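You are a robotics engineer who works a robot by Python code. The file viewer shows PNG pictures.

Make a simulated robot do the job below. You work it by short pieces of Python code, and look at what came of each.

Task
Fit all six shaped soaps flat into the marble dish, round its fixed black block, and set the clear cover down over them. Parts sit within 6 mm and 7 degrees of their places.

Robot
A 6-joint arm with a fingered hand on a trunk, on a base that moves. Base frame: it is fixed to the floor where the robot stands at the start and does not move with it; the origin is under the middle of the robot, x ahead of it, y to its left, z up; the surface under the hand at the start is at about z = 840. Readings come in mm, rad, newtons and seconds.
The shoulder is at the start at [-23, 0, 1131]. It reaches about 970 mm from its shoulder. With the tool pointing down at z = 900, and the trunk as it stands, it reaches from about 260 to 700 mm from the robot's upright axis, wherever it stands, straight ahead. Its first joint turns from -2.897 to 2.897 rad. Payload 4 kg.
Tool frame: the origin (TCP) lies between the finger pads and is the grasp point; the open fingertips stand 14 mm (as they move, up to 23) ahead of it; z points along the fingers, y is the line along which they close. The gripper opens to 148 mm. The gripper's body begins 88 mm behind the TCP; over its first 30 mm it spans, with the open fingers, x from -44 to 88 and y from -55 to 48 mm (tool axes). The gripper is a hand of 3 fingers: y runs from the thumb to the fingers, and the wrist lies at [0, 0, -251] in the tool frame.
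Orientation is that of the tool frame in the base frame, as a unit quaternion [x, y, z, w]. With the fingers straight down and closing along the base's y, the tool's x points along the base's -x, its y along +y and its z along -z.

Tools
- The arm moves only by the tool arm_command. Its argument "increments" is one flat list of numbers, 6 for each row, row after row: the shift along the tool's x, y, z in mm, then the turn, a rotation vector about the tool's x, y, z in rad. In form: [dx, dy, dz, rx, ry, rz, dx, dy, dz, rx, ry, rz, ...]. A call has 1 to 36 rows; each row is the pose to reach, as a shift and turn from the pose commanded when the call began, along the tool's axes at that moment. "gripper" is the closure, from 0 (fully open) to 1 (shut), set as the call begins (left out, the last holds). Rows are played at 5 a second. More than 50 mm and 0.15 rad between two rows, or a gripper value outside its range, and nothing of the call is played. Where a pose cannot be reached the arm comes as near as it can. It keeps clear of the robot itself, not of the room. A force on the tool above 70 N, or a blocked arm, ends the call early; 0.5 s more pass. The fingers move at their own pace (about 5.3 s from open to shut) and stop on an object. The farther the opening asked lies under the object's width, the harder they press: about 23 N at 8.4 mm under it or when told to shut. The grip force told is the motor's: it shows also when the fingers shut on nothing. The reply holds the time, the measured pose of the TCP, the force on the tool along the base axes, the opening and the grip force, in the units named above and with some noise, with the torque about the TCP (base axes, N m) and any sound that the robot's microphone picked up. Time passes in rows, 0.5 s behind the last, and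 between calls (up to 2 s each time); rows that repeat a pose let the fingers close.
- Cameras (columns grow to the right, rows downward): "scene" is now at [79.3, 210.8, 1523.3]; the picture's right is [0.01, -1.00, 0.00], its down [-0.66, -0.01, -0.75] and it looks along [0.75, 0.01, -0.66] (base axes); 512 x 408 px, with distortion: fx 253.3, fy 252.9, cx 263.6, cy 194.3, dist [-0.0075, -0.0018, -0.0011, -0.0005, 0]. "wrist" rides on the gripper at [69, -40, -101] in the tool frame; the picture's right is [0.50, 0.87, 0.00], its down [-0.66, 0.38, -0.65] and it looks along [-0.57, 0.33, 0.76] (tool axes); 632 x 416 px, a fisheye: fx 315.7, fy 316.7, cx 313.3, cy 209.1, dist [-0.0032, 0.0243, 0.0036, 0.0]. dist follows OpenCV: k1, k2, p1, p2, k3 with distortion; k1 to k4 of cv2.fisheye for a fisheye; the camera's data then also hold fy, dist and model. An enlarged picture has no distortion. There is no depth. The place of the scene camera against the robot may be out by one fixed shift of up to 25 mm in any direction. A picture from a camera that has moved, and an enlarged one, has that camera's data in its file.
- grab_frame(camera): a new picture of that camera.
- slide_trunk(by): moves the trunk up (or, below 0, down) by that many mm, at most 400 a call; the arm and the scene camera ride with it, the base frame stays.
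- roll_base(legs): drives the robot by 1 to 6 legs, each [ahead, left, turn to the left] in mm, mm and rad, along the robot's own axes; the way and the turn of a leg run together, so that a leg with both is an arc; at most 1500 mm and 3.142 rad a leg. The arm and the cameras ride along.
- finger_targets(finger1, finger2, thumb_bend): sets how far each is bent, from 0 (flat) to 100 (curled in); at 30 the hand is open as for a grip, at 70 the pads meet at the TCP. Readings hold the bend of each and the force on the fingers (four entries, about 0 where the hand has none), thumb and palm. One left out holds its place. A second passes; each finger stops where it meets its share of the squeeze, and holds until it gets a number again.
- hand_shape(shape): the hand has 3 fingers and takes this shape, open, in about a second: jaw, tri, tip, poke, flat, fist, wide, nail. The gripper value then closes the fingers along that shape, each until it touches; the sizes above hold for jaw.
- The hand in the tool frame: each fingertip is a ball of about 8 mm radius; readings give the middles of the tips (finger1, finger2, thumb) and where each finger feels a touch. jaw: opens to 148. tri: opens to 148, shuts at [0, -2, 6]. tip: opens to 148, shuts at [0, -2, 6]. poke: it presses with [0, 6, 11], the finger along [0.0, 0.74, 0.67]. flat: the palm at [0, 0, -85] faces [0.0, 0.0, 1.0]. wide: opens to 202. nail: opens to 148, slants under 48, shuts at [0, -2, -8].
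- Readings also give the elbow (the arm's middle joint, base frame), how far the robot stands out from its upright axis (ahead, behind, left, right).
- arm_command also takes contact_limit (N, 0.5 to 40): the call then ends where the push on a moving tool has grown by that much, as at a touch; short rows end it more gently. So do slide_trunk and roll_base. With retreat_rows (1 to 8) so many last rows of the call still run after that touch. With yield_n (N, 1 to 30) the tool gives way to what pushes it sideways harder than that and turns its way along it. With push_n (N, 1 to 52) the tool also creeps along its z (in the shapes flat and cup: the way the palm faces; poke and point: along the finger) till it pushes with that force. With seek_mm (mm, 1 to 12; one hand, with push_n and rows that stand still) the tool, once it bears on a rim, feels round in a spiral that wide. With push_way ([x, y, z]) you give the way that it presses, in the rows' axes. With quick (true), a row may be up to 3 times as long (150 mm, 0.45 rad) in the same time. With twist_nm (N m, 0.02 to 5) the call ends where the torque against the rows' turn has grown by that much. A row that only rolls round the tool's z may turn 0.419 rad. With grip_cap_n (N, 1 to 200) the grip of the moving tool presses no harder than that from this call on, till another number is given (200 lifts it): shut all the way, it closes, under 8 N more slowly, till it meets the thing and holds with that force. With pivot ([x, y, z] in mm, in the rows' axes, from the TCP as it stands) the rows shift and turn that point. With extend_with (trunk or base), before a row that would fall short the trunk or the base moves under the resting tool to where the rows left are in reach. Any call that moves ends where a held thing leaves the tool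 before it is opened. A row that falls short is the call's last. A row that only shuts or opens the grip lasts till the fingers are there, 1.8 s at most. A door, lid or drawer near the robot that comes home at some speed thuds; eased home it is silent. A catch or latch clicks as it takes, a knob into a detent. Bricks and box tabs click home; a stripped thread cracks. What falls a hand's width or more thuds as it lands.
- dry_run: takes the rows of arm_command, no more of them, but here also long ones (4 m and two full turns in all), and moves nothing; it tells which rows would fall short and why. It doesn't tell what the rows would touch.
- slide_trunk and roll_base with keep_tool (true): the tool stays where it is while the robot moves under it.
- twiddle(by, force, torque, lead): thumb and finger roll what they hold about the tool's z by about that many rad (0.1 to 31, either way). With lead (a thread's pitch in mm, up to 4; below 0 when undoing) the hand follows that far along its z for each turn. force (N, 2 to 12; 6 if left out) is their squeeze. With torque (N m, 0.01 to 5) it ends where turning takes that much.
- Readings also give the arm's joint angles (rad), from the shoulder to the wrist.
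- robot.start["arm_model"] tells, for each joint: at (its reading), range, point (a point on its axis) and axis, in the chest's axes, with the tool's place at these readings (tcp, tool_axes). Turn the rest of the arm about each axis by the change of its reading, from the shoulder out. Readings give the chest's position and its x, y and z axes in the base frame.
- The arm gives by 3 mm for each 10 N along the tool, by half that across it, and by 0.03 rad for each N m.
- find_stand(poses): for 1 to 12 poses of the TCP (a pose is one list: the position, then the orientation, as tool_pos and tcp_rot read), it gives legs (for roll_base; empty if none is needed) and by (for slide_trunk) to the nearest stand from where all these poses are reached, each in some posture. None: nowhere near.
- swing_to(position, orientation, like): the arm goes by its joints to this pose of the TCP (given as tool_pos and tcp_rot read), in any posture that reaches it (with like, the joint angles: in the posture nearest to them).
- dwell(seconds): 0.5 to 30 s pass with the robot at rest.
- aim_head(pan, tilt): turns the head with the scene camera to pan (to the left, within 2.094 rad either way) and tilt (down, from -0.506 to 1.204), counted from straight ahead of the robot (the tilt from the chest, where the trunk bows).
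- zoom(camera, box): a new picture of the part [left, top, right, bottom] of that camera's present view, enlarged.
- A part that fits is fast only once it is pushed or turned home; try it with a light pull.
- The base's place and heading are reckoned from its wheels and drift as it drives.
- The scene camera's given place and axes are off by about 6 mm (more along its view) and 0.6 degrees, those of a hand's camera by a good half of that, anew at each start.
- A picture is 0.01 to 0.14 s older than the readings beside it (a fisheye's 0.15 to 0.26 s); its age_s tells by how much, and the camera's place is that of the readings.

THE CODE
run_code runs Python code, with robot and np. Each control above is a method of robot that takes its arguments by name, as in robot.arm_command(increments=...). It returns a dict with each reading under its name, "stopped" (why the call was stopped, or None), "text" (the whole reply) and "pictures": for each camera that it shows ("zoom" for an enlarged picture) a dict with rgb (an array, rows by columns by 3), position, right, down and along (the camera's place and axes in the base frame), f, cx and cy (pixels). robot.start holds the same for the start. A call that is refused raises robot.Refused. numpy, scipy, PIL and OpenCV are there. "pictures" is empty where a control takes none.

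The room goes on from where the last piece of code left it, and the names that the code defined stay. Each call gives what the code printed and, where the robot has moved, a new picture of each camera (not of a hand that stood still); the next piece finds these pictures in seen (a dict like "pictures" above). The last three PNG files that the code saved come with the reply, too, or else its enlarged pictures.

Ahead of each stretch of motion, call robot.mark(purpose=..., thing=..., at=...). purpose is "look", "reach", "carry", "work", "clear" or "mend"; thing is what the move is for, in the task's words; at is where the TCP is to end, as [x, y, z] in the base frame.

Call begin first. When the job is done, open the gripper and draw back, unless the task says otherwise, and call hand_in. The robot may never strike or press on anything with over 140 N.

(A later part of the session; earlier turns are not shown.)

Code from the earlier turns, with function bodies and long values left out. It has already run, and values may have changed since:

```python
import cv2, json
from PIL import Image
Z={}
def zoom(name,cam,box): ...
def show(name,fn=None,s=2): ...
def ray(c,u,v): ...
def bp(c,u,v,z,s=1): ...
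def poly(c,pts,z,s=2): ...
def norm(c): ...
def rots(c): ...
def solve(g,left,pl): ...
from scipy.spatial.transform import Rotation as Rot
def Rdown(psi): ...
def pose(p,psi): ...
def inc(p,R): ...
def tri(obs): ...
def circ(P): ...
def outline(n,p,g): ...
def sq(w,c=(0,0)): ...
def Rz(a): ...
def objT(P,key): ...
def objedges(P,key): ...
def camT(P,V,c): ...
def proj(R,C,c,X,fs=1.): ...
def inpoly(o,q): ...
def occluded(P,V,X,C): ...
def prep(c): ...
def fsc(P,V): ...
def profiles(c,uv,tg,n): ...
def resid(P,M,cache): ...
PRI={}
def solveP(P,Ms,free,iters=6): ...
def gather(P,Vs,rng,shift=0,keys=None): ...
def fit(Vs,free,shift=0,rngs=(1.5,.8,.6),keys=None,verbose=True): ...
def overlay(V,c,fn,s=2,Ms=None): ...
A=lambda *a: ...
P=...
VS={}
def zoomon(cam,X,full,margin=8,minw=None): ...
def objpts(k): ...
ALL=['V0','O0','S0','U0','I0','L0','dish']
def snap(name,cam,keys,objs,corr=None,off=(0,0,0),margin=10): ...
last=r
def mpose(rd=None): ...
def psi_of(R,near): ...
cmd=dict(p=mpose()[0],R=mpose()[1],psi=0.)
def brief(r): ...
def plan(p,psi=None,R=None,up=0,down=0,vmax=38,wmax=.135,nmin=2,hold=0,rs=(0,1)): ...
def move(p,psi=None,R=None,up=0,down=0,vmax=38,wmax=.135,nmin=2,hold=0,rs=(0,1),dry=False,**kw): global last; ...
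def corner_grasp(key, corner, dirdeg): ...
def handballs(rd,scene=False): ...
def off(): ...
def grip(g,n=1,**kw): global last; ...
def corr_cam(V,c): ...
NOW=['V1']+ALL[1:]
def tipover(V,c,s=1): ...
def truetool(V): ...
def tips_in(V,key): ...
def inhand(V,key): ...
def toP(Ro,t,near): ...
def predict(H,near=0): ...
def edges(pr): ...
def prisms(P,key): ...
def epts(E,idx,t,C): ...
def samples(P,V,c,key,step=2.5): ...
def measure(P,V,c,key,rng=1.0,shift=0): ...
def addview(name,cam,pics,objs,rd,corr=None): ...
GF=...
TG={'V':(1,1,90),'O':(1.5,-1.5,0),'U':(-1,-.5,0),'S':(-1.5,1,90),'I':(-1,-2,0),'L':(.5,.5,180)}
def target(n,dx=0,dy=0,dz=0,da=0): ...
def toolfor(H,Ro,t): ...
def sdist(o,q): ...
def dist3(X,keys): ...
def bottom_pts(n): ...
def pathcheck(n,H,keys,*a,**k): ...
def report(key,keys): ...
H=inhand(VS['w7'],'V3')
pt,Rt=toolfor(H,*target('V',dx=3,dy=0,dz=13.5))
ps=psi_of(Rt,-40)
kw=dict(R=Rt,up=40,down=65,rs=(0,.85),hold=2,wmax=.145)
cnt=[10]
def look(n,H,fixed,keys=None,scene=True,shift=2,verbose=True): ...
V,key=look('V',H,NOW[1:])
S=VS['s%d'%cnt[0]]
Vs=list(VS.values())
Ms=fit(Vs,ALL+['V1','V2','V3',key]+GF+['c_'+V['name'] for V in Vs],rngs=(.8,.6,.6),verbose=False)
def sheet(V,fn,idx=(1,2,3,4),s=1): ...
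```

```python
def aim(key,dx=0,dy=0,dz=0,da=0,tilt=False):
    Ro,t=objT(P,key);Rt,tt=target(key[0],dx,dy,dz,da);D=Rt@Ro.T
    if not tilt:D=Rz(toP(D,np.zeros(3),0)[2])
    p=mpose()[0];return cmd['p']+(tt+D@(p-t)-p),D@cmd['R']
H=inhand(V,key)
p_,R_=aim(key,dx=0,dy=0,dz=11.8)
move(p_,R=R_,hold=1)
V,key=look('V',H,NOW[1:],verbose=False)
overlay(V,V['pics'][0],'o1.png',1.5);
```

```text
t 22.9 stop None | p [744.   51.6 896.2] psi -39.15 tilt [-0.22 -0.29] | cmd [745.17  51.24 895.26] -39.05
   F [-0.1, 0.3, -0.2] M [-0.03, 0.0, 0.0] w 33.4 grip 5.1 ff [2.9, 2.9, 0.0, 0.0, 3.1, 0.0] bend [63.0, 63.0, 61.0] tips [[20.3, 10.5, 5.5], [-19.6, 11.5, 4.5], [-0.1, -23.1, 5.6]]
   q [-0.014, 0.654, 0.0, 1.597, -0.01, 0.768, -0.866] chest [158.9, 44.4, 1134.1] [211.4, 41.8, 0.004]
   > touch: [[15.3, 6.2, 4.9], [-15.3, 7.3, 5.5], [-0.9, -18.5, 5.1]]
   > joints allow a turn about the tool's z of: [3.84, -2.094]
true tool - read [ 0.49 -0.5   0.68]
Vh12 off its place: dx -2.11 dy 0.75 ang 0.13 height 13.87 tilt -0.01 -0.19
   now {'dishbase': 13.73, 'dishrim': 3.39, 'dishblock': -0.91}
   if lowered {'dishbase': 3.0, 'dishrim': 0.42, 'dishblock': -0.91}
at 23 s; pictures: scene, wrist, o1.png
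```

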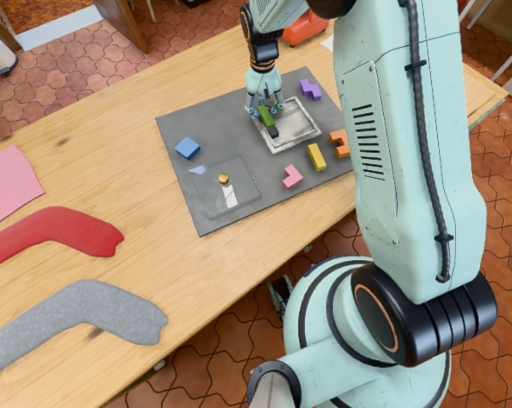

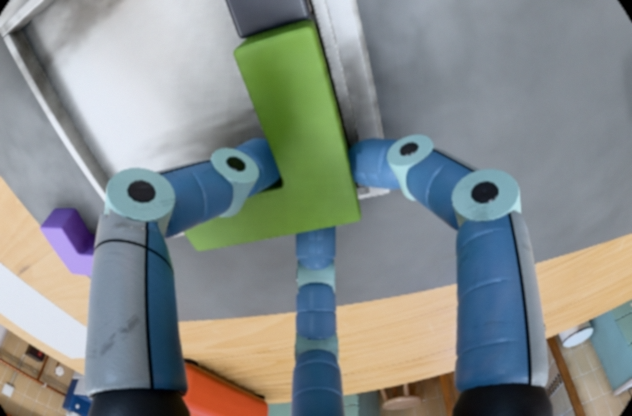

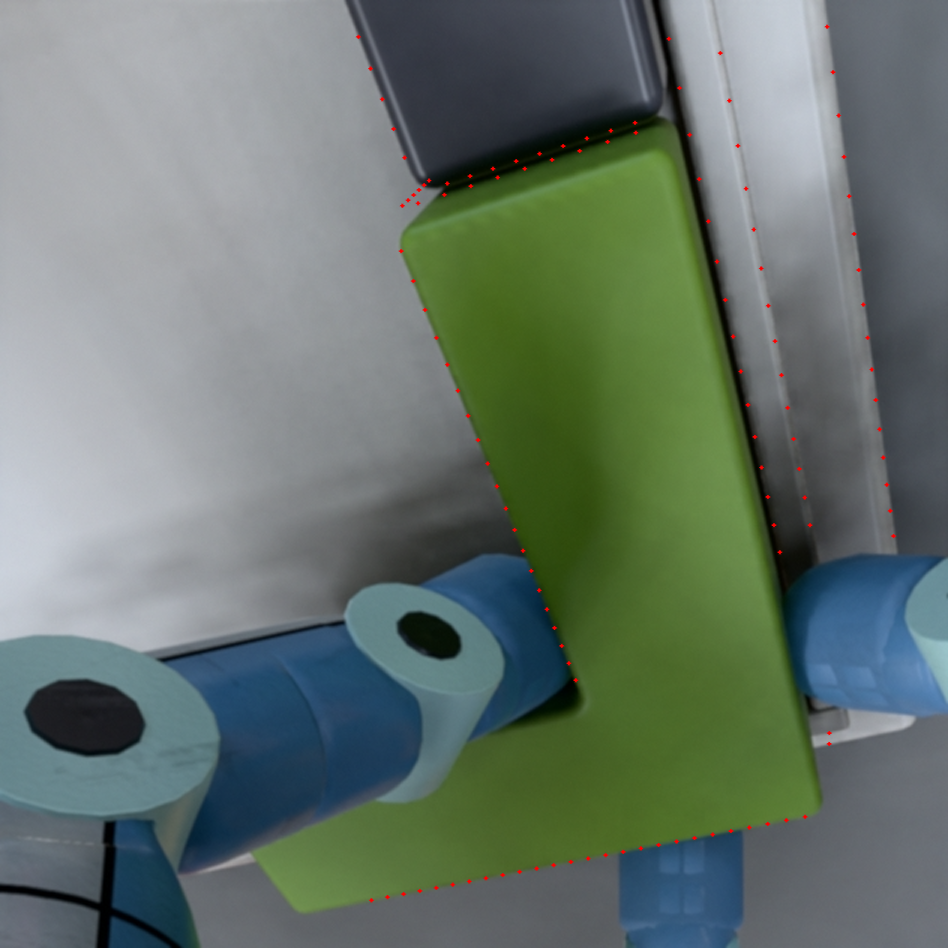

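```python
Rd,td=objT(P,'dish')
move(cmd['p']+Rd@[.8,-.6,-7.0],nmin=4,hold=1,contact_limit=3)
V,key=look('V',H,NOW[1:],verbose=False)
overlay(V,V['pics'][0],'o1.png',1.5);S=VS['s%d'%cnt[0]];overlay(S,S['pics'][0],'o2.png',2);
```

```text
t 24.5 stop stopped in row 5: the force on the tool changed by as much as was asked; the commanded pose now lies on the row's line, as far along as the tool got | p [748.   50.8 888.5] psi -39.15 tilt [-0.22 -0.29] | cmd [748.   50.8 888.5] -39.15
   F [-0.3, -0.6, -0.6] M [-0.01, -0.01, 0.0] w 33.5 grip 4.6 ff [3.2, 3.2, 0.1, 0.0, 3.2, 0.0] bend [63.0, 63.0, 61.0] tips [[20.3, 10.5, 5.5], [-19.6, 11.5, 4.5], [-0.1, -23.1, 5.6]]
   q [-0.01, 0.67, 0.0, 1.59, -0.01, 0.759, -0.867] chest [158.9, 44.4, 1134.1] [211.4, 41.8, 0.004]
   > touch: [[15.2, 7.0, 4.1], [-15.1, 7.2, 4.8], [0.5, -17.1, 5.5]]
   > joints allow a turn about the tool's z of: [3.84, -2.094]
   > stopped in row 5: the force on the tool changed by as much as was asked; the commanded pose now lies on the row's line, as far along as the tool got
true tool - read [-0.03 -0.46 -0.14]
Vh13 off its place: dx 0.81 dy -0.86 ang 0.25 height 5.39 tilt 0.25 -0.11
   now {'dishbase': 5.24, 'dishrim': 0.28, 'dishblock': 1.92}
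   if lowered {'dishbase': 3.0, 'dishrim': 0.28, 'dishblock': 1.92}
at 25 s; pictures: scene, wrist, o1.png, o2.png
```

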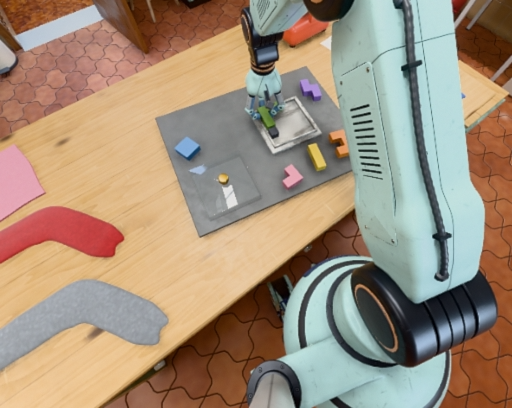

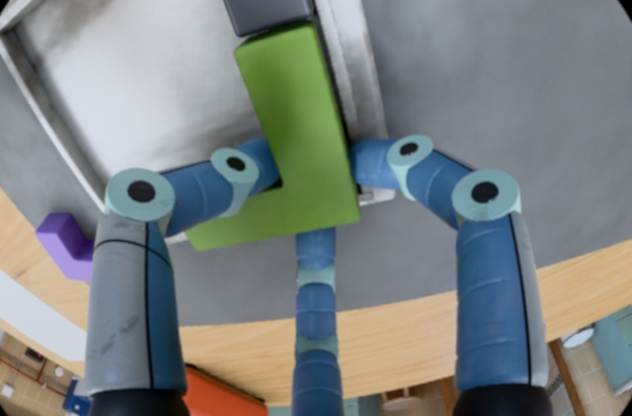

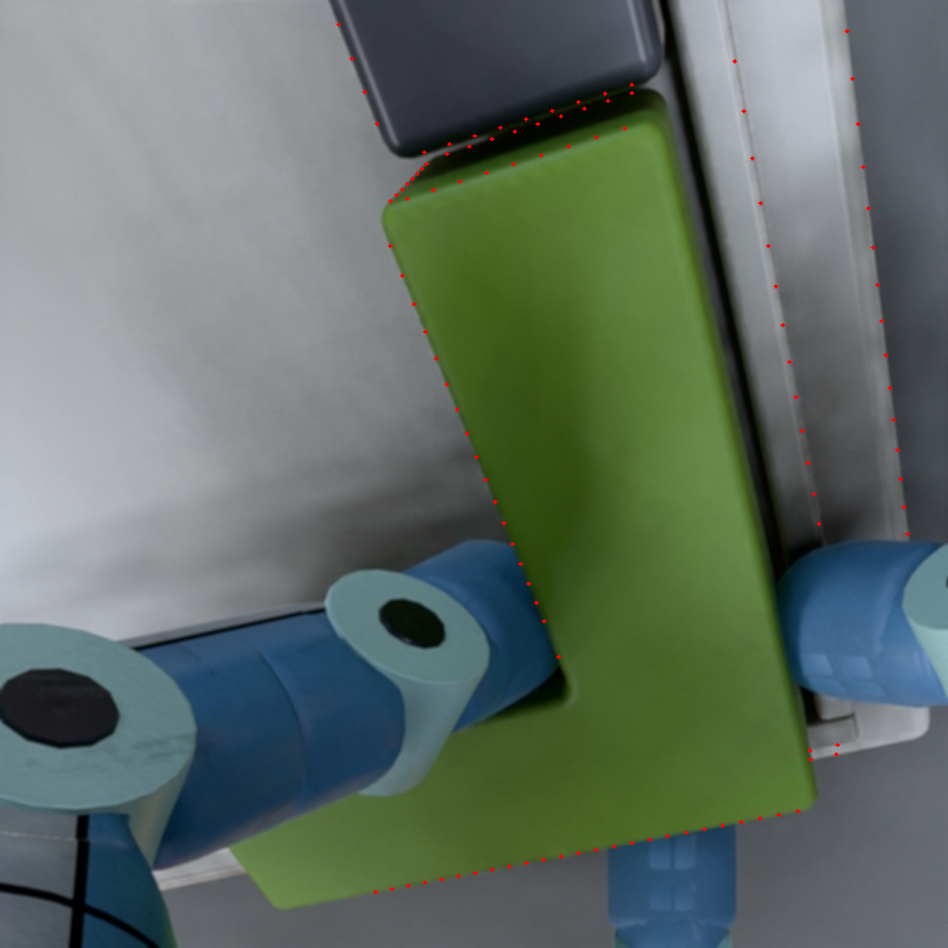

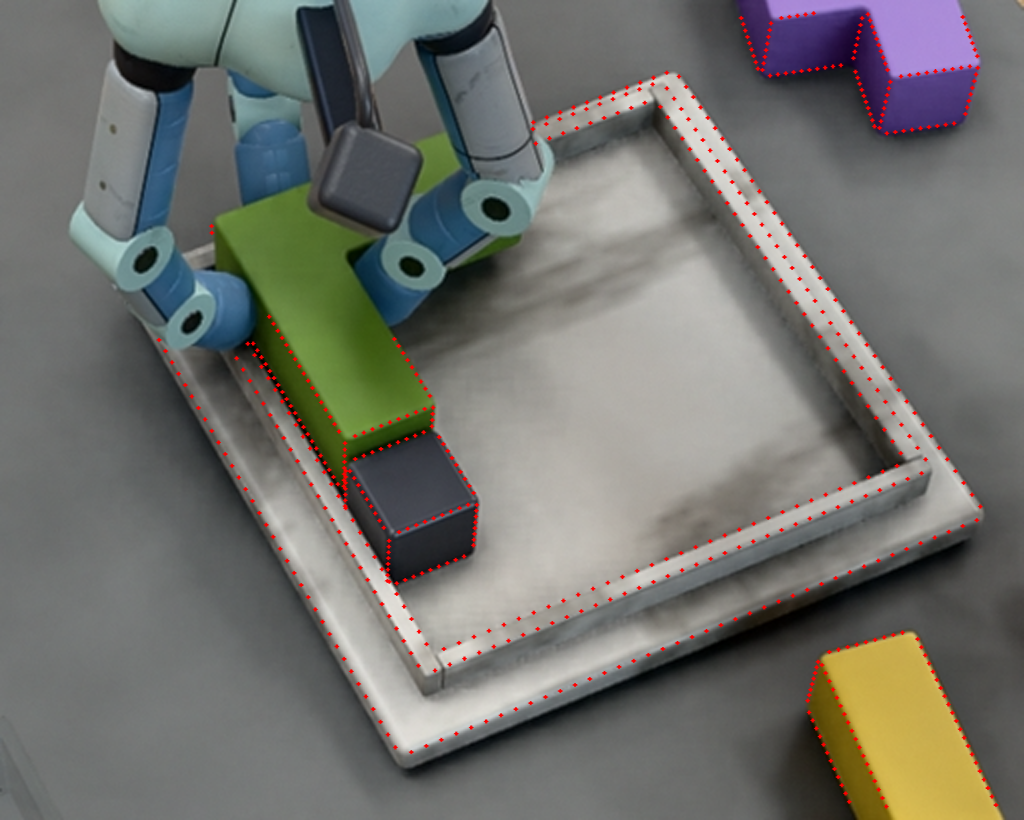

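```python
import re
def synccmd(verbose=True):
    S=[]
    for d in np.arange(-.45,.5,.1):
        v=np.full(3,d);t=robot.dry_run(increments=[float(x) for x in np.r_[cmd['R'].T@v,0,0,0]])['text']
        S.append(np.array(json.loads(re.search(r'\(base frame\): (\[\[.*\]\])',t).group(1)))-v)
    T=np.mean(S,0);e=T-np.array(last['fingertips'])@cmd['R'].T
    if verbose:print('commanded',e.mean(0),'tracked',cmd['p'],'spread',np.ptp(e,axis=0))
    cmd['p']=e.mean(0)
synccmd()
move(cmd['p']+Rd@[.6,2.4,0],nmin=2,hold=1)
V,key=look('V',H,NOW[1:],verbose=False)
overlay(V,V['pics'][0],'o1.png',1.5);
```

```text
commanded [746.72  49.69 888.46] tracked [748.   50.8 888.5] spread [2.12 0.55 0.96]
t 25.2 stop None | p [745.9  52.  888.2] psi -39.15 tilt [-0.22 -0.29] | cmd [747.07  52.14 888.46] -39.05
   F [0.5, -0.8, 0.1] M [0.02, -0.01, 0.01] w 33.5 grip 5.0 ff [3.0, 3.4, 0.1, 0.0, 3.2, 0.1] bend [63.0, 63.0, 61.0] tips [[20.3, 10.5, 5.5], [-19.6, 11.5, 4.5], [-0.1, -23.1, 5.6]]
   q [-0.016, 0.67, 0.0, 1.592, -0.01, 0.757, -0.864] chest [158.9, 44.4, 1134.1] [211.4, 41.8, 0.004]
   > touch: [[15.7, 7.7, 5.5], [-15.1, 6.7, 5.8], [-1.1, -19.6, 5.3]]
   > joints allow a turn about the tool's z of: [3.84, -2.094]
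true tool - read [ 0.71 -0.19 -0.11]
Vh14 off its place: dx 0.62 dy 0.80 ang -0.00 height 5.39 tilt 0.25 -0.05
   now {'dishbase': 5.24, 'dishrim': 0.46, 'dishblock': 1.9}
   if lowered {'dishbase': 3.0, 'dishrim': 0.46, 'dishblock': 1.9}
at 25 s; pictures: scene, wrist, o1.png
```

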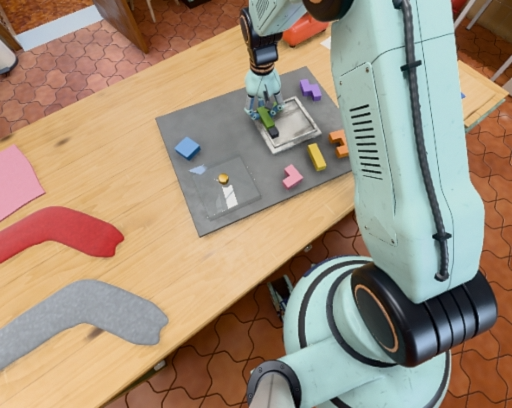

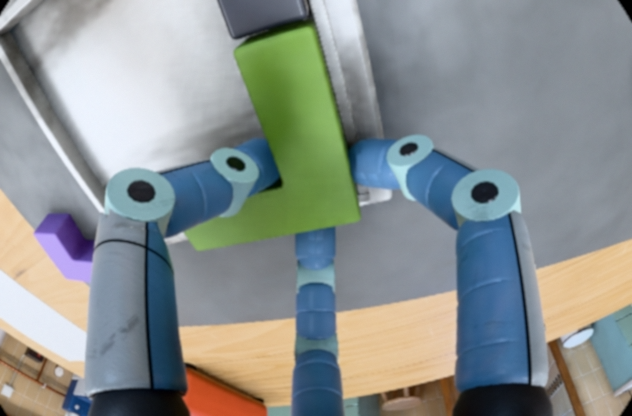

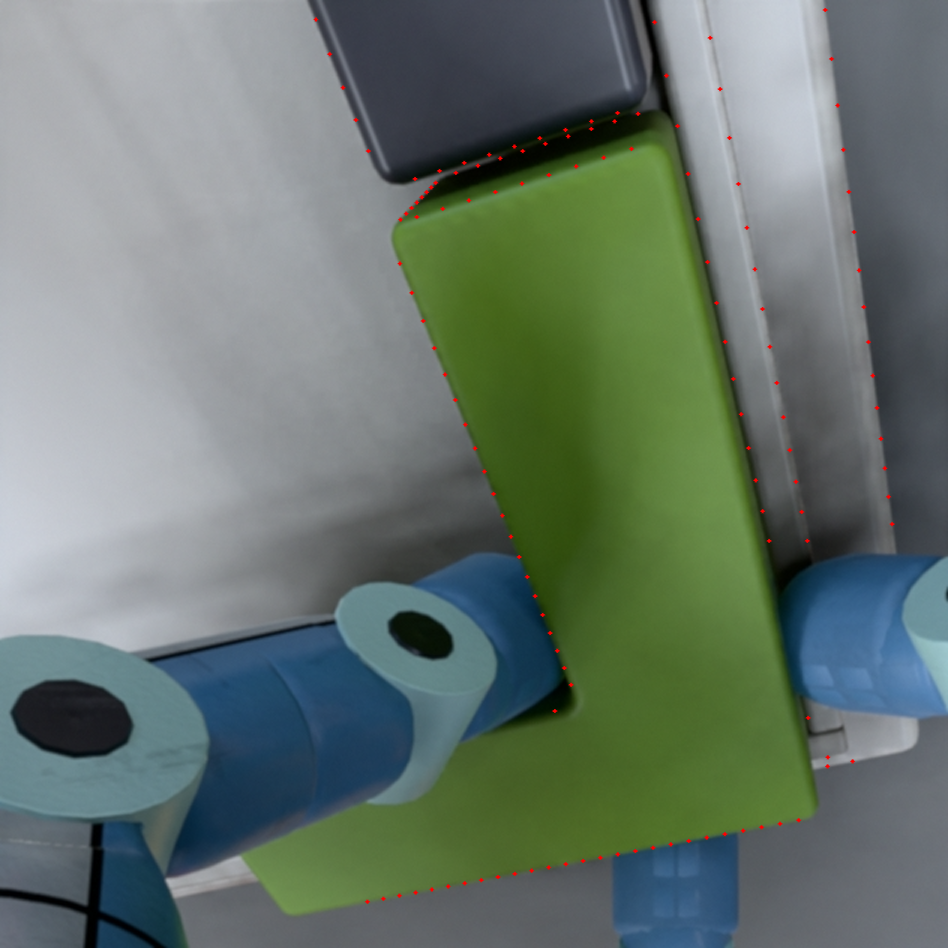

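```python
cmd['p']=cmd['p']+[-.5,.8,0]
robot.mark(purpose='clear',thing='green V-shaped soap',at=[747.,52.,925.])
grip(1-46/148)
def settle(n,placed,others,verbose=True):
    cnt[0]+=1;key=n+'d';Rt,tt=target(n)
    if key not in P:P[key]=A(tt[0],tt[1],P['dish'][2]+TG[n][2])
    ks=['dish']+[k for k in placed if k!=key]+[key];Rd,td=objT(P,'dish')
    box=lambda c,w:np.array([np.r_[c,0]+[a,b,z] for a in(-w,w) for b in(-w,w) for z in (865,887)])
    V=snap('w%d'%cnt[0],'wrist',[(ks,objpts(key))]+[(ks,box((td+Rd@[a,b,0])[:2],38)) for a in(-42,42) for b in(-42,42)],ks+others)
    S=snap('s%d'%cnt[0],'scene',[(ks,objpts('dish'))],ks+others,corr=['c_s2'],off=(15,3,0),margin=6)
    fit([V,S],['c_'+V['name'],'c_'+S['name']],shift=2,keys=['dish'],verbose=False,rngs=(1,.6))
    for k in ks[1:]:PRI[k]=(P[k].copy(),[1,1,1])
    fit([V,S],ks[1:]+['c_'+V['name'],'c_'+S['name']],keys=ks,rngs=(1.2,.8,.5),verbose=verbose)
    for k in ks[1:]:report(k,[x for x in ks if x!=k])
    return V,S
V,S=settle('V',[],ALL[1:6])
overlay(S,S['pics'][0],'o2.png',2)
cw=corr_cam(VS['w0'],Z['w_cover'])
poly(cw,[(307,111),(1202,472),(930,1125),(155,875)],P['zm'][0]);poly(cw,[(238,183),(1203,565),(902,1203),(104,958)],P['zm'][0]+28);
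```

```text
t 26.2 stop None | p [745.9  52.2 888.2] psi -39.15 tilt [-0.22 -0.29] | cmd [746.57  52.94 888.46] -39.05
   F [-0.6, -0.5, 0.2] M [0.02, -0.03, 0.0] w 46.4 grip 0.0 ff [0.1, 0.1, 0.0, 0.0, 0.1, 0.1] bend [58.0, 58.0, 57.0] tips [[26.5, 14.8, 6.7], [-26.2, 14.9, 5.4], [0.0, -30.9, 4.9]]
   q [-0.016, 0.67, 0.0, 1.592, -0.01, 0.759, -0.864] chest [158.9, 44.4, 1134.1] [211.4, 41.8, 0.004]
   > mean force: [-0.01, -0.43, 0.16]
   > joints allow a turn about the tool's z of: [3.84, -2.094]
Vd [724.88  26.    95.99] +- [0.08 0.07 0.12]
c_w15 [ 0.19  0.37  0.4  -0.06 -0.01  0.01] +- [0.09 0.13 0.07 0.04 0.03 0.04]
c_s15 [-0.07 -0.03 -0.03  0.01 -0.01 -0.01] +- [0.27 0.27 0.27 0.02 0.02 0.04]
w15/dish n61 0.12; w15/Vd n78 0.06; w15/dish n171 0.13; w15/Vd n25 0.07; w15/dish n104 0.13; w15/Vd n51 0.07; w15/dish n26 0.15; w15/Vd n10 0.03; w15/dish n41 0.12; w15/Vd n68 0.06; s15/dish n372 0.08; s15/Vd n49 0.19
Vd off its place: dx 0.13 dy 0.68 ang 0.09 height 0.00 tilt 0.00 0.00
   now {'dishbase': 0.0, 'dishrim': 0.51, 'dishblock': 1.35}
   if lowered {'dishbase': 3.0, 'dishrim': 0.51, 'dishblock': 1.35}
   [494.71 143.43 852.81] len 147.3 ang 96.3
   [478.54 289.85 852.81] len 153.5 ang 7.9
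   [630.56 310.97 852.81] len 153.5 ang -84.0
   [646.62 158.3  852.81] len 152.6 ang -174.4
   [496.59 141.82 880.81] len 150.4 ang 96.1
   [480.52 291.4  880.81] len 149.0 ang 6.0
   [628.7  306.86 880.81] len 149.9 ang -83.6
   [645.43 157.91 880.81] len 149.7 ang -173.8
at 26 s; pictures: scene, wrist, o2.png
```

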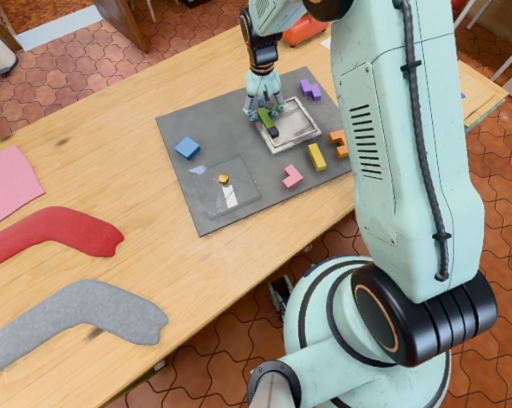

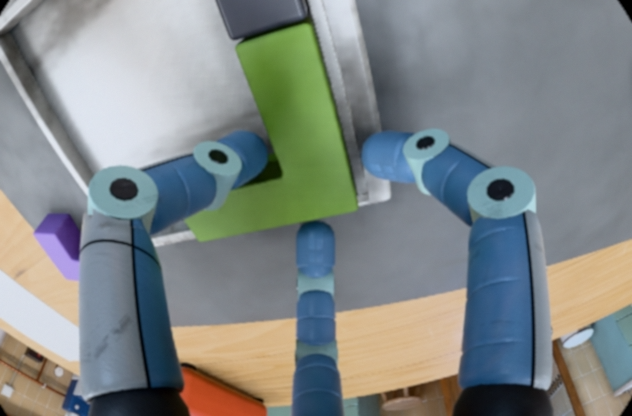

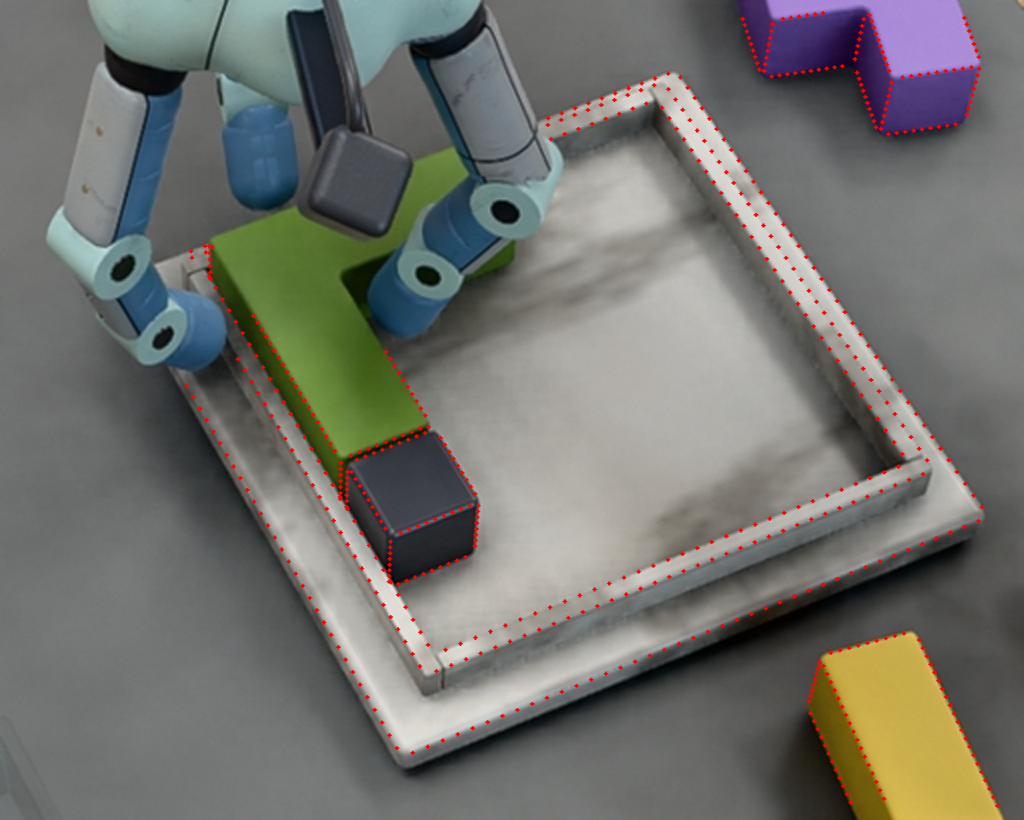

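```python
def plan(p,psi=None,R=None,up=0,down=0,vmax=38,wmax=.142,nmin=2,hold=0,l0=0,l1=0,rs=None):
    p0,R0,s0=cmd['p'],cmd['R'],cmd['psi'];p=np.array(p,float)
    if R is None:R=R0 if psi is None else Rdown(psi)
    psi=psi_of(R,s0 if psi is None else psi)
    tilt=Rot.from_matrix(R@(Rz(psi-s0)@R0).T).as_rotvec()
    u=np.linspace(0,1,400)[:,None];a0=p0+[0,0,l0];a1=p+[0,0,l1]
    c1=a0+([0,0,up] if up else (a1-a0)/3);c2=a1+([0,0,down] if down else (a0-a1)/3)
    B=np.r_[[p0],(1-u)**3*a0+3*u*(1-u)**2*c1+3*u*u*(1-u)*c2+u**3*a1,[p]]
    L=np.r_[0,np.cumsum(np.linalg.norm(np.diff(B,axis=0),axis=1)+1e-9)]
    s=np.linspace(0,L[-1],800);r0,r1=(l0,L[-1]-l1) if rs is None else np.array(rs)*L[-1]
    a=np.clip((s-r0)/(r1-r0),0,1);a=.5*a+.5*a*a*(3-2*a)
    v=np.minimum(vmax,np.sqrt(2*7*(np.minimum(s,L[-1]-s)+.4)))
    dt=np.maximum(np.diff(s)/(.5*(v[1:]+v[:-1])),np.diff(a)*np.hypot(np.radians(psi-s0),np.linalg.norm(tilt))/wmax);T=np.r_[0,np.cumsum(dt)]
    n=max(nmin,int(np.ceil(T[-1])));assert n+hold<=36,n
    ss=np.interp(np.linspace(0,T[-1],n+1),T,s);aa=np.interp(ss,s,a)
    X=np.stack([np.interp(ss,L,B[:,i]) for i in range(3)],1);rows=[]
    for x,k in zip(X[1:],aa[1:]):
        Rk=Rot.from_rotvec(tilt*k).as_matrix()@Rz((psi-s0)*k)@R0;rv=Rot.from_matrix(R0.T@Rk).as_rotvec()
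        if abs((psi-s0)*k)>180:nv=np.linalg.norm(rv);rv=rv*(nv-2*np.pi)/nv
        rows.append(np.r_[R0.T@(x-p0),rv])
    rows+=[rows[-1]]*hold
    return [float(x) for x in np.ravel(rows)],dict(p=p,R=R,psi=psi),X
PK=('R','up','down','vmax','wmax','nmin','hold','l0','l1','rs')
LOG=[]
def move(p,psi=None,**kw):
    global last
    rows,new,X=plan(p,psi,**{k:kw.pop(k) for k in PK if k in kw})
    d=robot.dry_run(increments=rows)['text']
    if not d.startswith('every row'):print(d);raise RuntimeError('not in reach')
    r=robot.arm_command(increments=rows,**kw);last=r
    if r['stopped']:
        q,R=mpose(r);D=np.concatenate([np.linspace(a,b,20) for a,b in zip(X,X[1:])]);q=D[np.linalg.norm(D-q,axis=1).argmin()]
        R=new['R'] if abs(new['psi']-cmd['psi'])<.3 else R;cmd.update(p=q,R=R,psi=psi_of(R,new['psi']))
    else:cmd.update(new)
    LOG.append((dict(cmd),r['tool_pos'],r['joint angles']));brief(r);return r
def gpose(key,c,phi,zb):
    # gripper centre c (local), thumb azimuth phi (local), tip centres zb over the bottom
    Ro,t=objT(P,key);return Ro@[c[0],c[1],zb+6]+t,(P[key][2]+phi)%360-270
pg,ps=gpose('O0',(-4,0),180,14);print(pg,ps)
kw=dict(l0=18,up=30,down=35,l1=28,hold=1)
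pathcheck(None,None,['dish','Vd'],pg,ps,**kw)
robot.mark(purpose='reach',thing='blue square soap',at=[float(x) for x in pg])
move(pg,ps,gripper=1-78/148,**kw)
def atgrasp(key,others,shift=2):
    cnt[0]+=1;V=snap('w%d'%cnt[0],'wrist',[key]+others,[key]+others)
    fit([V],['c_'+V['name']],shift=shift,verbose=False);print('true-read',truetool(V)[0]-mpose()[0]);print(tips_in(V,key));return V
V=atgrasp('O0',[])
Image.fromarray(tipover(V,V['pics'][0],1.2)).save('o1.png')
```

```text
[706.3  291.85 872.81] -56.80461480899777
14 rows; piece  tip centres {'dishbase': 18.03, 'dishrim': 12.72, 'dishblock': 43.57, 'Vd': 10.91}
t 29.3 stop None | p [704.8 292.7 872.5] psi -56.72 tilt [ 0.05 -0.16] | cmd [706.3  291.85 872.81] -56.80
   F [0.1, 0.2, 1.0] M [0.01, -0.02, -0.01] w 77.2 grip 0.1 ff [0.0, 0.0, 0.1, 0.0, 0.0, 0.0] bend [49.0, 49.0, 49.0] tips [[40.1, 22.2, 6.4], [-40.1, 23.4, 6.2], [-0.1, -47.1, 6.0]]
   q [-0.45, 0.742, 0.0, 1.525, -0.082, 0.761, -0.072] chest [158.9, 44.4, 1134.1] [211.4, 41.8, 0.004]
   > joints allow a turn about the tool's z of: [2.967, -2.793]
true-read [ 1.55 -0.6  -0.19]
[[ 18.31  40.29  12.97]
 [ 19.63 -39.9   13.4 ]
 [-50.93  -0.01  13.52]]
at 29 s; pictures: scene, wrist, o1.png
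```

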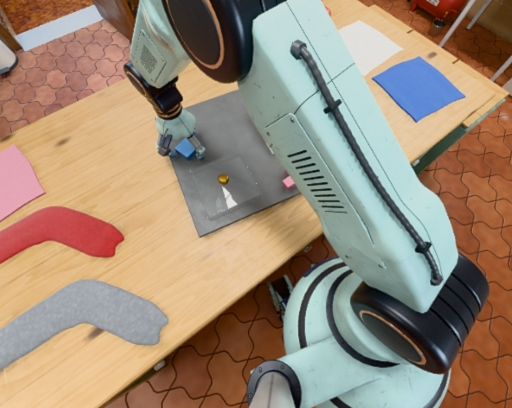

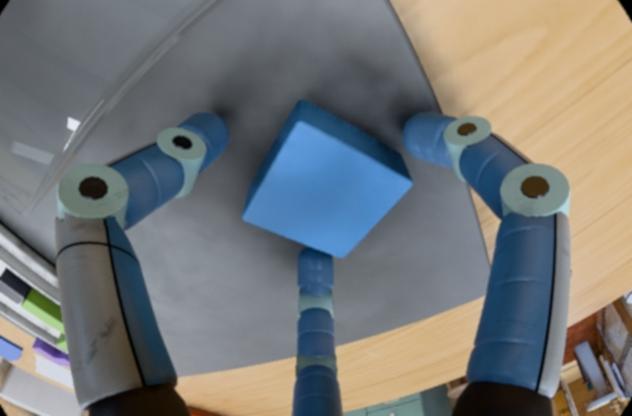

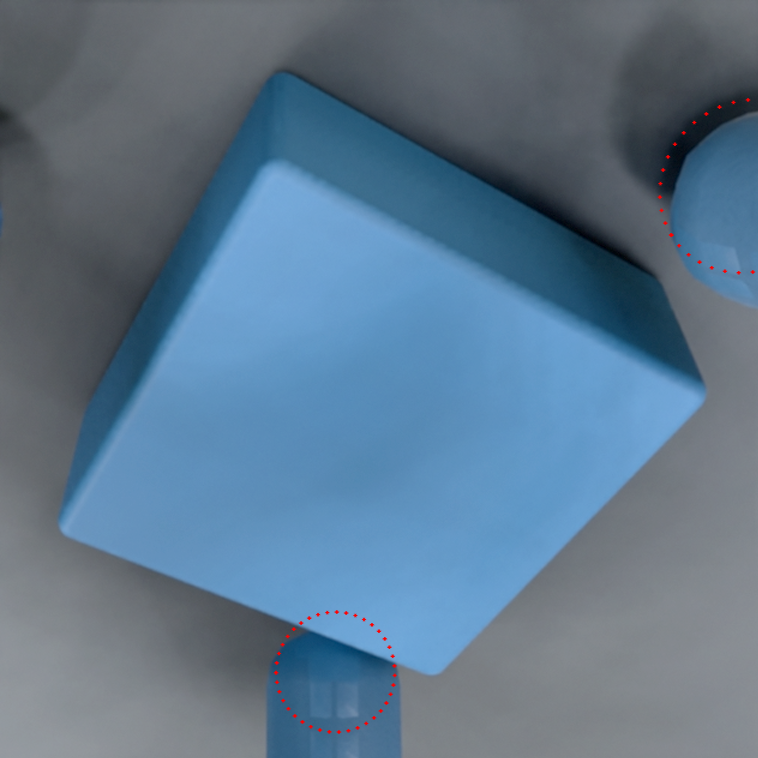

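```python
grip(1-37/148,grip_cap_n=5)
def held(key0,others=[],shift=3,flat=True):
    cnt[0]+=1;key='%sg%d'%(key0[0],cnt[0]);P[key]=np.r_[P[key0],P['zm'][0],0,0] if len(P[key0])==3 else P[key0].copy()
    prev=P['c_w%d'%(cnt[0]-1)].copy()
    V=snap('w%d'%cnt[0],'wrist',[key]+others,[key]+others,margin=20);P['c_'+V['name']]=prev
    PRI[key]=(P[key].copy(),[4,4,4,.6,.6,.6])
    fit([V],[key],shift=shift,keys=[key],rngs=(2,1,.6));print(tips_in(V,key));return V,key
V,key=held('O0')
overlay(V,V['pics'][0],'o1.png',1.2);
```

```text
t 30.6 stop None | p [705.  292.8 872.9] psi -56.72 tilt [ 0.05 -0.16] | cmd [706.3  291.85 872.81] -56.80
   F [-0.6, 0.1, -0.5] M [0.02, 0.0, 0.01] w 54.2 grip 4.7 ff [3.8, 3.7, 0.0, 0.0, 0.7, 0.1] bend [55.0, 55.0, 56.0] tips [[32.1, 15.8, 4.6], [-30.8, 16.3, 6.0], [0.4, -32.4, 4.6]]
   q [-0.45, 0.742, 0.0, 1.525, -0.082, 0.761, -0.072] chest [158.9, 44.4, 1134.1] [211.4, 41.8, 0.004]
   > mean force: [-0.08, 0.04, -0.06]
   > touch: [[25.7, 16.0, 5.0], [-25.2, 16.3, 5.9], [-0.1, -24.9, 4.6]]
   > joints allow a turn about the tool's z of: [2.967, -2.793]
Og17 [707.17 292.42  33.53 853.86  -0.31  -0.16] +- [0.18 0.12 0.22 0.2  0.29 0.31]
w17/Og17 n109 0.03
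[[ 15.29  32.08  14.35]
 [ 15.52 -30.81  12.74]
 [-33.05   0.6   14.24]]
at 31 s; pictures: scene, wrist, o1.png
```

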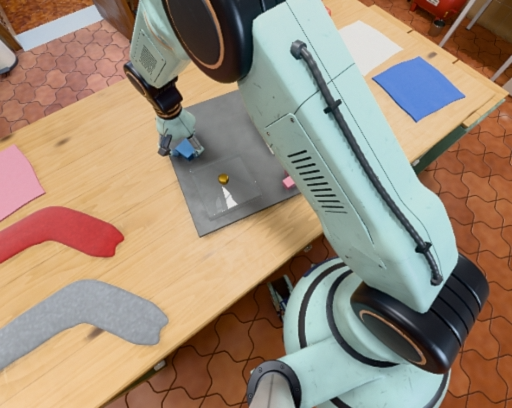

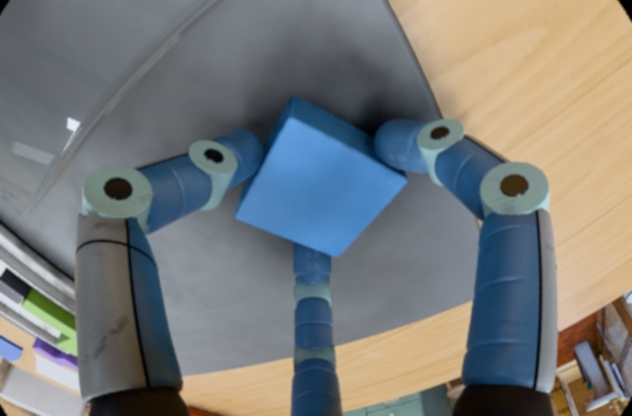

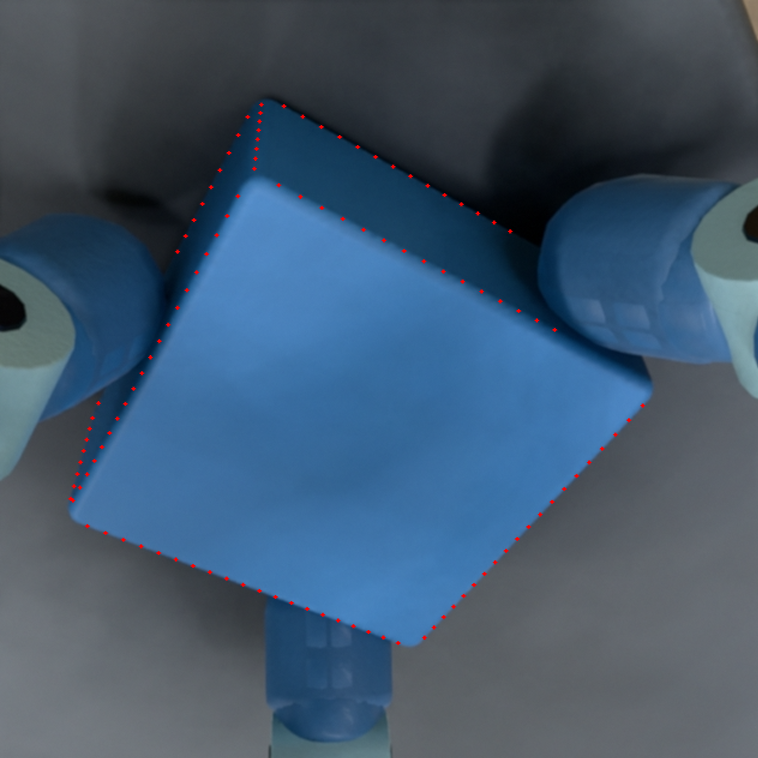

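```python
H=inhand(V,key)
pt,Rt=toolfor(H,*target('O',dx=-2.5,dy=-4.5,dz=14));ps=psi_of(Rt,5);print(pt,ps)
kw=dict(R=Rt,l0=20,up=55,down=35,l1=20,hold=2)
pathcheck('O',H,['dish','Vd','S0'],pt,ps,**kw)
robot.mark(purpose='carry',thing='blue square soap',at=[float(x) for x in toolfor(H,*target('O',dz=4))[0]])
move(pt,ps,**kw)
FIX=['dish','Vd','S0','U0','I0','L0']
def look(n,H,fixed,shift=2,verbose=False,sig=1.0):
    cnt[0]+=1;key='%sh%d'%(n,cnt[0]);P[key]=predict(H,P['dish'][2]+TG[n][2]);objs=[key]+fixed
    p,R=mpose();box=lambda c,w:np.array([np.r_[c,0]+[a,b,z] for a in(-w,w) for b in(-w,w) for z in (865,887)])
    ks=[k for k in fixed if k=='dish' or k[1]=='d'];Rd,td=objT(P,'dish')
    V=snap('w%d'%cnt[0],'wrist',[([key]+ks,objpts(key))]+[(fixed,box((td+Rd@[a,b,0])[:2],38)) for a in(-42,42) for b in(-42,42)],objs,margin=15)
    fit([V],['c_'+V['name']],shift=shift,keys=fixed,verbose=False,rngs=(1,.6))
    pt_,Rt_=truetool(V);P[key]=toP(Rt_@H[0],pt_+Rt_@H[1],P[key][2]);PRI[key]=(P[key].copy(),[sig,sig,sig,.7*sig,sig,sig])
    fit([V],[key],shift=3*sig,keys=[key],verbose=False,rngs=(1.2,.6))
    S=snap('s%d'%cnt[0],'scene',[([key]+fixed,objpts('dish'))],objs,corr=['c_s2'],off=(15,3,0),margin=6)
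    pl=[k for k in ks if k!='dish']
    for k in pl:PRI[k]=(P[k].copy(),[.5,.5,.5])
    fit([V,S],[key]+pl+['c_'+v['name'] for v in (V,S)],rngs=(1,.6,.5),verbose=verbose)
    print('true tool - read',truetool(V)[0]-p,' true - cmd',truetool(V)[0]-cmd['p'])
    for k in pl:
        Rt,tt=target(k[0]);print(k,(Rd.T@(objT(P,k)[1]-tt))[:2],'%.2f'%(P[k][2]-P['dish'][2]-TG[k[0]][2]),end='; ')
    print();report(key,ks);print('tips',tips_in(V,key).ravel());V['S']=S;return V,key
def pair(V):
    overlay(V,V['pics'][0],'o1.png',1.5);overlay(V['S'],V['S']['pics'][0],'o2.png',2)
V,key=look('O',H,FIX,verbose=True,sig=2);pair(V)
```

```text
[741.76 -42.78 897.87] -84.35325150337133
18 rows; piece {'dishbase': 14.0, 'dishrim': 3.61, 'dishblock': 38.66, 'Vd': 6.36, 'S0': 41.2} tip centres {'dishbase': 26.74, 'dishrim': 16.85, 'dishblock': 50.22, 'Vd': 5.94, 'S0': 44.44}
t 34.4 stop None | p [741.7 -43.9 897.9] psi -84.49 tilt [0.31 0.34] | cmd [741.76 -42.78 897.87] -84.35
   F [0.4, -2.6, 3.4] M [0.14, -0.05, -0.02] w 54.4 grip 4.9 ff [9.7, 5.1, 0.1, 0.0, 0.9, 0.0] bend [56.0, 55.0, 56.0] tips [[30.1, 17.1, 4.9], [-32.0, 16.0, 6.4], [0.4, -32.4, 4.6]]
   q [0.164, 0.658, 0.0, 1.587, 0.038, 0.768, -0.286] chest [158.7, 44.3, 1134.1] [211.4, 41.8, 0.004]
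   > mean force: [0.57, -2.12, 3.52]
   > touch: [[29.3, 14.6, 8.2], [-25.7, 16.0, 6.1], [0.3, -24.9, 5.1]]
   > joints allow a turn about the tool's z of: [3.316, -2.618]
Oh18 [742.95 -44.46   5.32 879.39   1.22  -0.45] +- [0.15 0.18 0.21 0.21 0.31 0.31]
Vd [724.79  26.23  96.06] +- [0.08 0.06 0.07]
c_w18 [-0.37  0.7  -0.42  0.01  0.02 -0.05] +- [0.11 0.13 0.07 0.04 0.03 0.02]
c_s18 [-0.01  0.01 -0.13  0.01 -0.01 -0.01] +- [0.27 0.26 0.26 0.02 0.02 0.03]
w18/Oh18 n107 0.04; w18/Vd n23 0.05; w18/dish n73 0.08; w18/S0 n10 0.10; w18/U0 n92 0.06; w18/I0 n19 0.12; w18/dish n101 0.09; w18/Vd n85 0.07; w18/U0 n54 0.13; w18/Vd n54 0.02; w18/S0 n77 0.05; w18/dish n41 0.13; w18/Vd n142 0.09; s18/Oh18 n58 0.18; s18/dish n332 0.07; s18/Vd n139 0.09; s18/S0 n68 0.09; s18/I0 n67 0.05
true tool - read [-0.13 -0.39  0.76]  true - cmd [-0.19 -1.51  0.79]
Vd [0.07 0.93] 0.16; 
Oh18 off its place: dx -2.14 dy -6.26 ang -0.58 height 14.36 tilt 1.17 -0.58
   now {'dishbase': 13.59, 'dishrim': 3.21, 'dishblock': 64.5, 'Vd': 8.41}
   if lowered {'dishbase': 3.0, 'dishrim': -1.75, 'dishblock': 64.5, 'Vd': 8.41}
tips [ 15.78  30.79  13.85  14.94 -31.33  13.29 -33.59   0.89  14.81]
at 34 s; pictures: scene, wrist, o1.png, o2.png
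```

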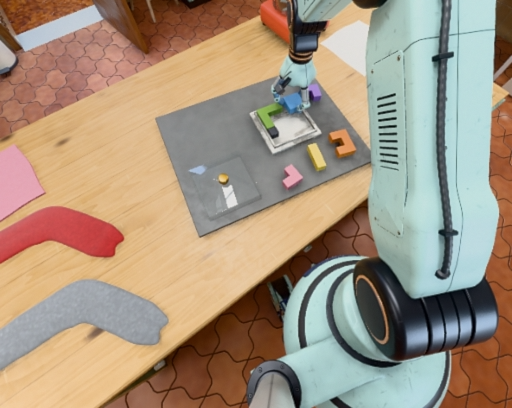

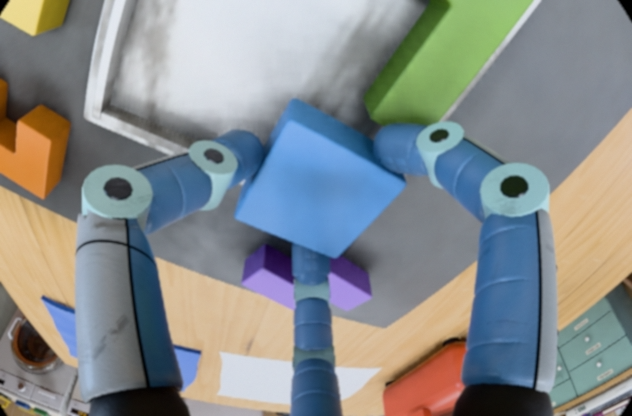

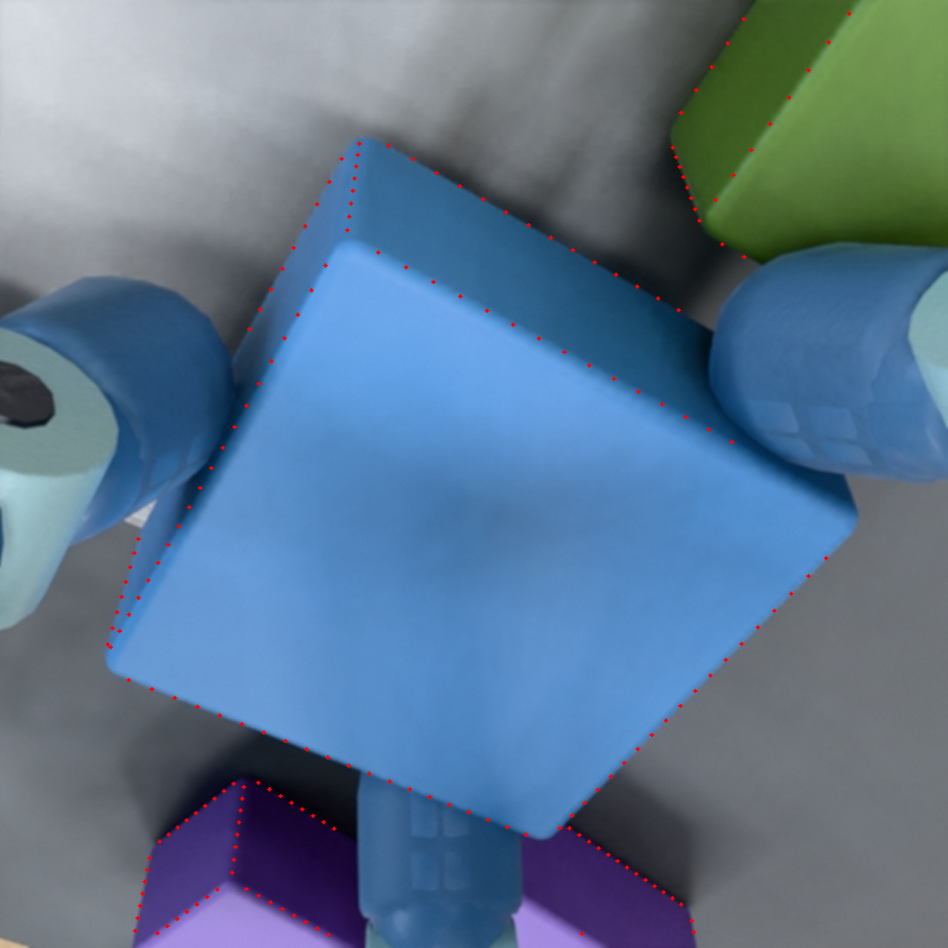

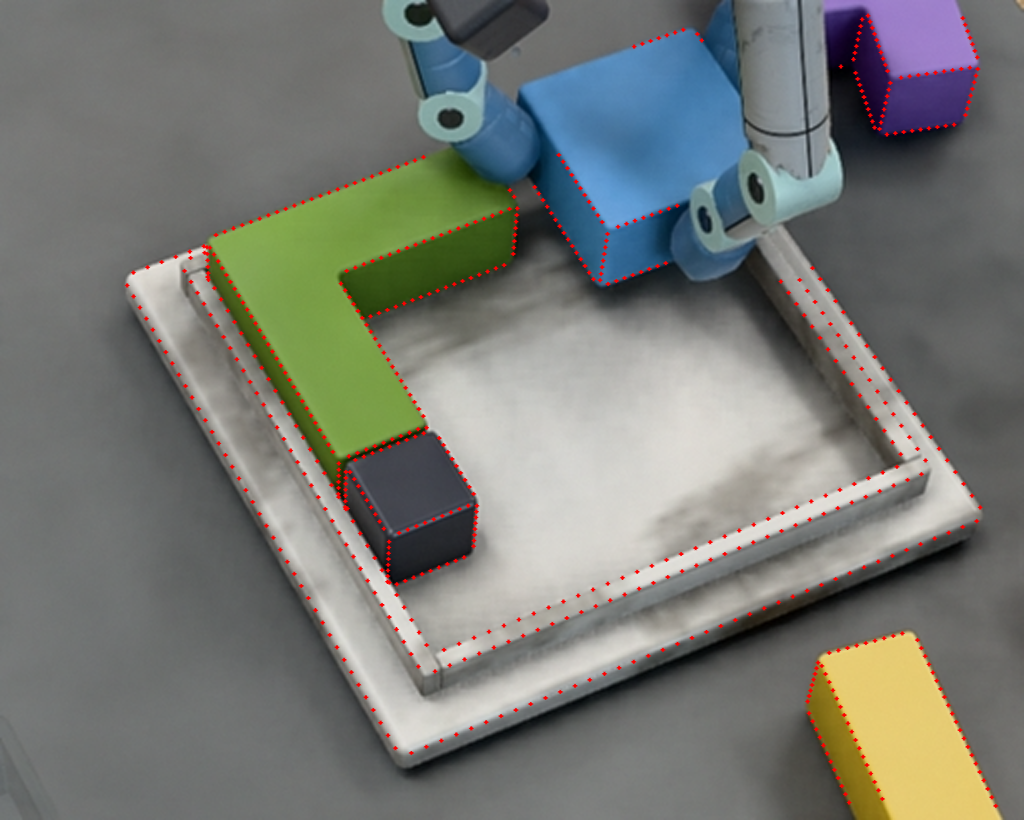

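```python
Rd,td=objT(P,'dish')
move(cmd['p']+Rd@[.6,5.9,2.4],R=Rz(.4)@cmd['R'],up=4,nmin=3,hold=1)
V,key=look('O',H,FIX,sig=1.5);pair(V)
```

```text
t 35.3 stop None | p [741.3 -36.9 900.8] psi -83.84 tilt [0.31 0.34] | cmd [741.75 -36.85 900.27] -83.95
   F [0.9, -0.4, 1.9] M [0.05, -0.07, 0.0] w 54.5 grip 4.7 ff [6.2, 4.4, 0.0, 0.0, 0.8, 0.0] bend [56.0, 55.0, 56.0] tips [[30.3, 15.0, 4.7], [-32.0, 16.0, 6.4], [0.4, -32.4, 4.6]]
   q [0.152, 0.646, 0.0, 1.6, 0.035, 0.764, -0.281] chest [158.8, 44.6, 1134.1] [211.4, 41.9, 0.004]
   > touch: [[25.1, 17.0, 8.0], [-25.8, 16.0, 5.2], [0.3, -24.4, 5.7]]
   > joints allow a turn about the tool's z of: [3.142, -2.618]
true tool - read [ 1.11 -1.12 -1.01]  true - cmd [ 0.66 -1.17 -0.48]
Vd [-0.11  1.16] 0.07; 
Oh19 off its place: dx -2.60 dy -0.76 ang -0.47 height 16.50 tilt 1.10 -1.00
   now {'dishbase': 15.57, 'dishrim': 5.23, 'dishblock': 59.31, 'Vd': 3.13}
   if lowered {'dishbase': 3.0, 'dishrim': 0.3, 'dishblock': 59.31, 'Vd': 3.13}
tips [ 15.64  31.65  12.96  17.05 -30.66  12.09 -31.55   1.43  13.97]
at 35 s; pictures: scene, wrist, o1.png, o2.png
```

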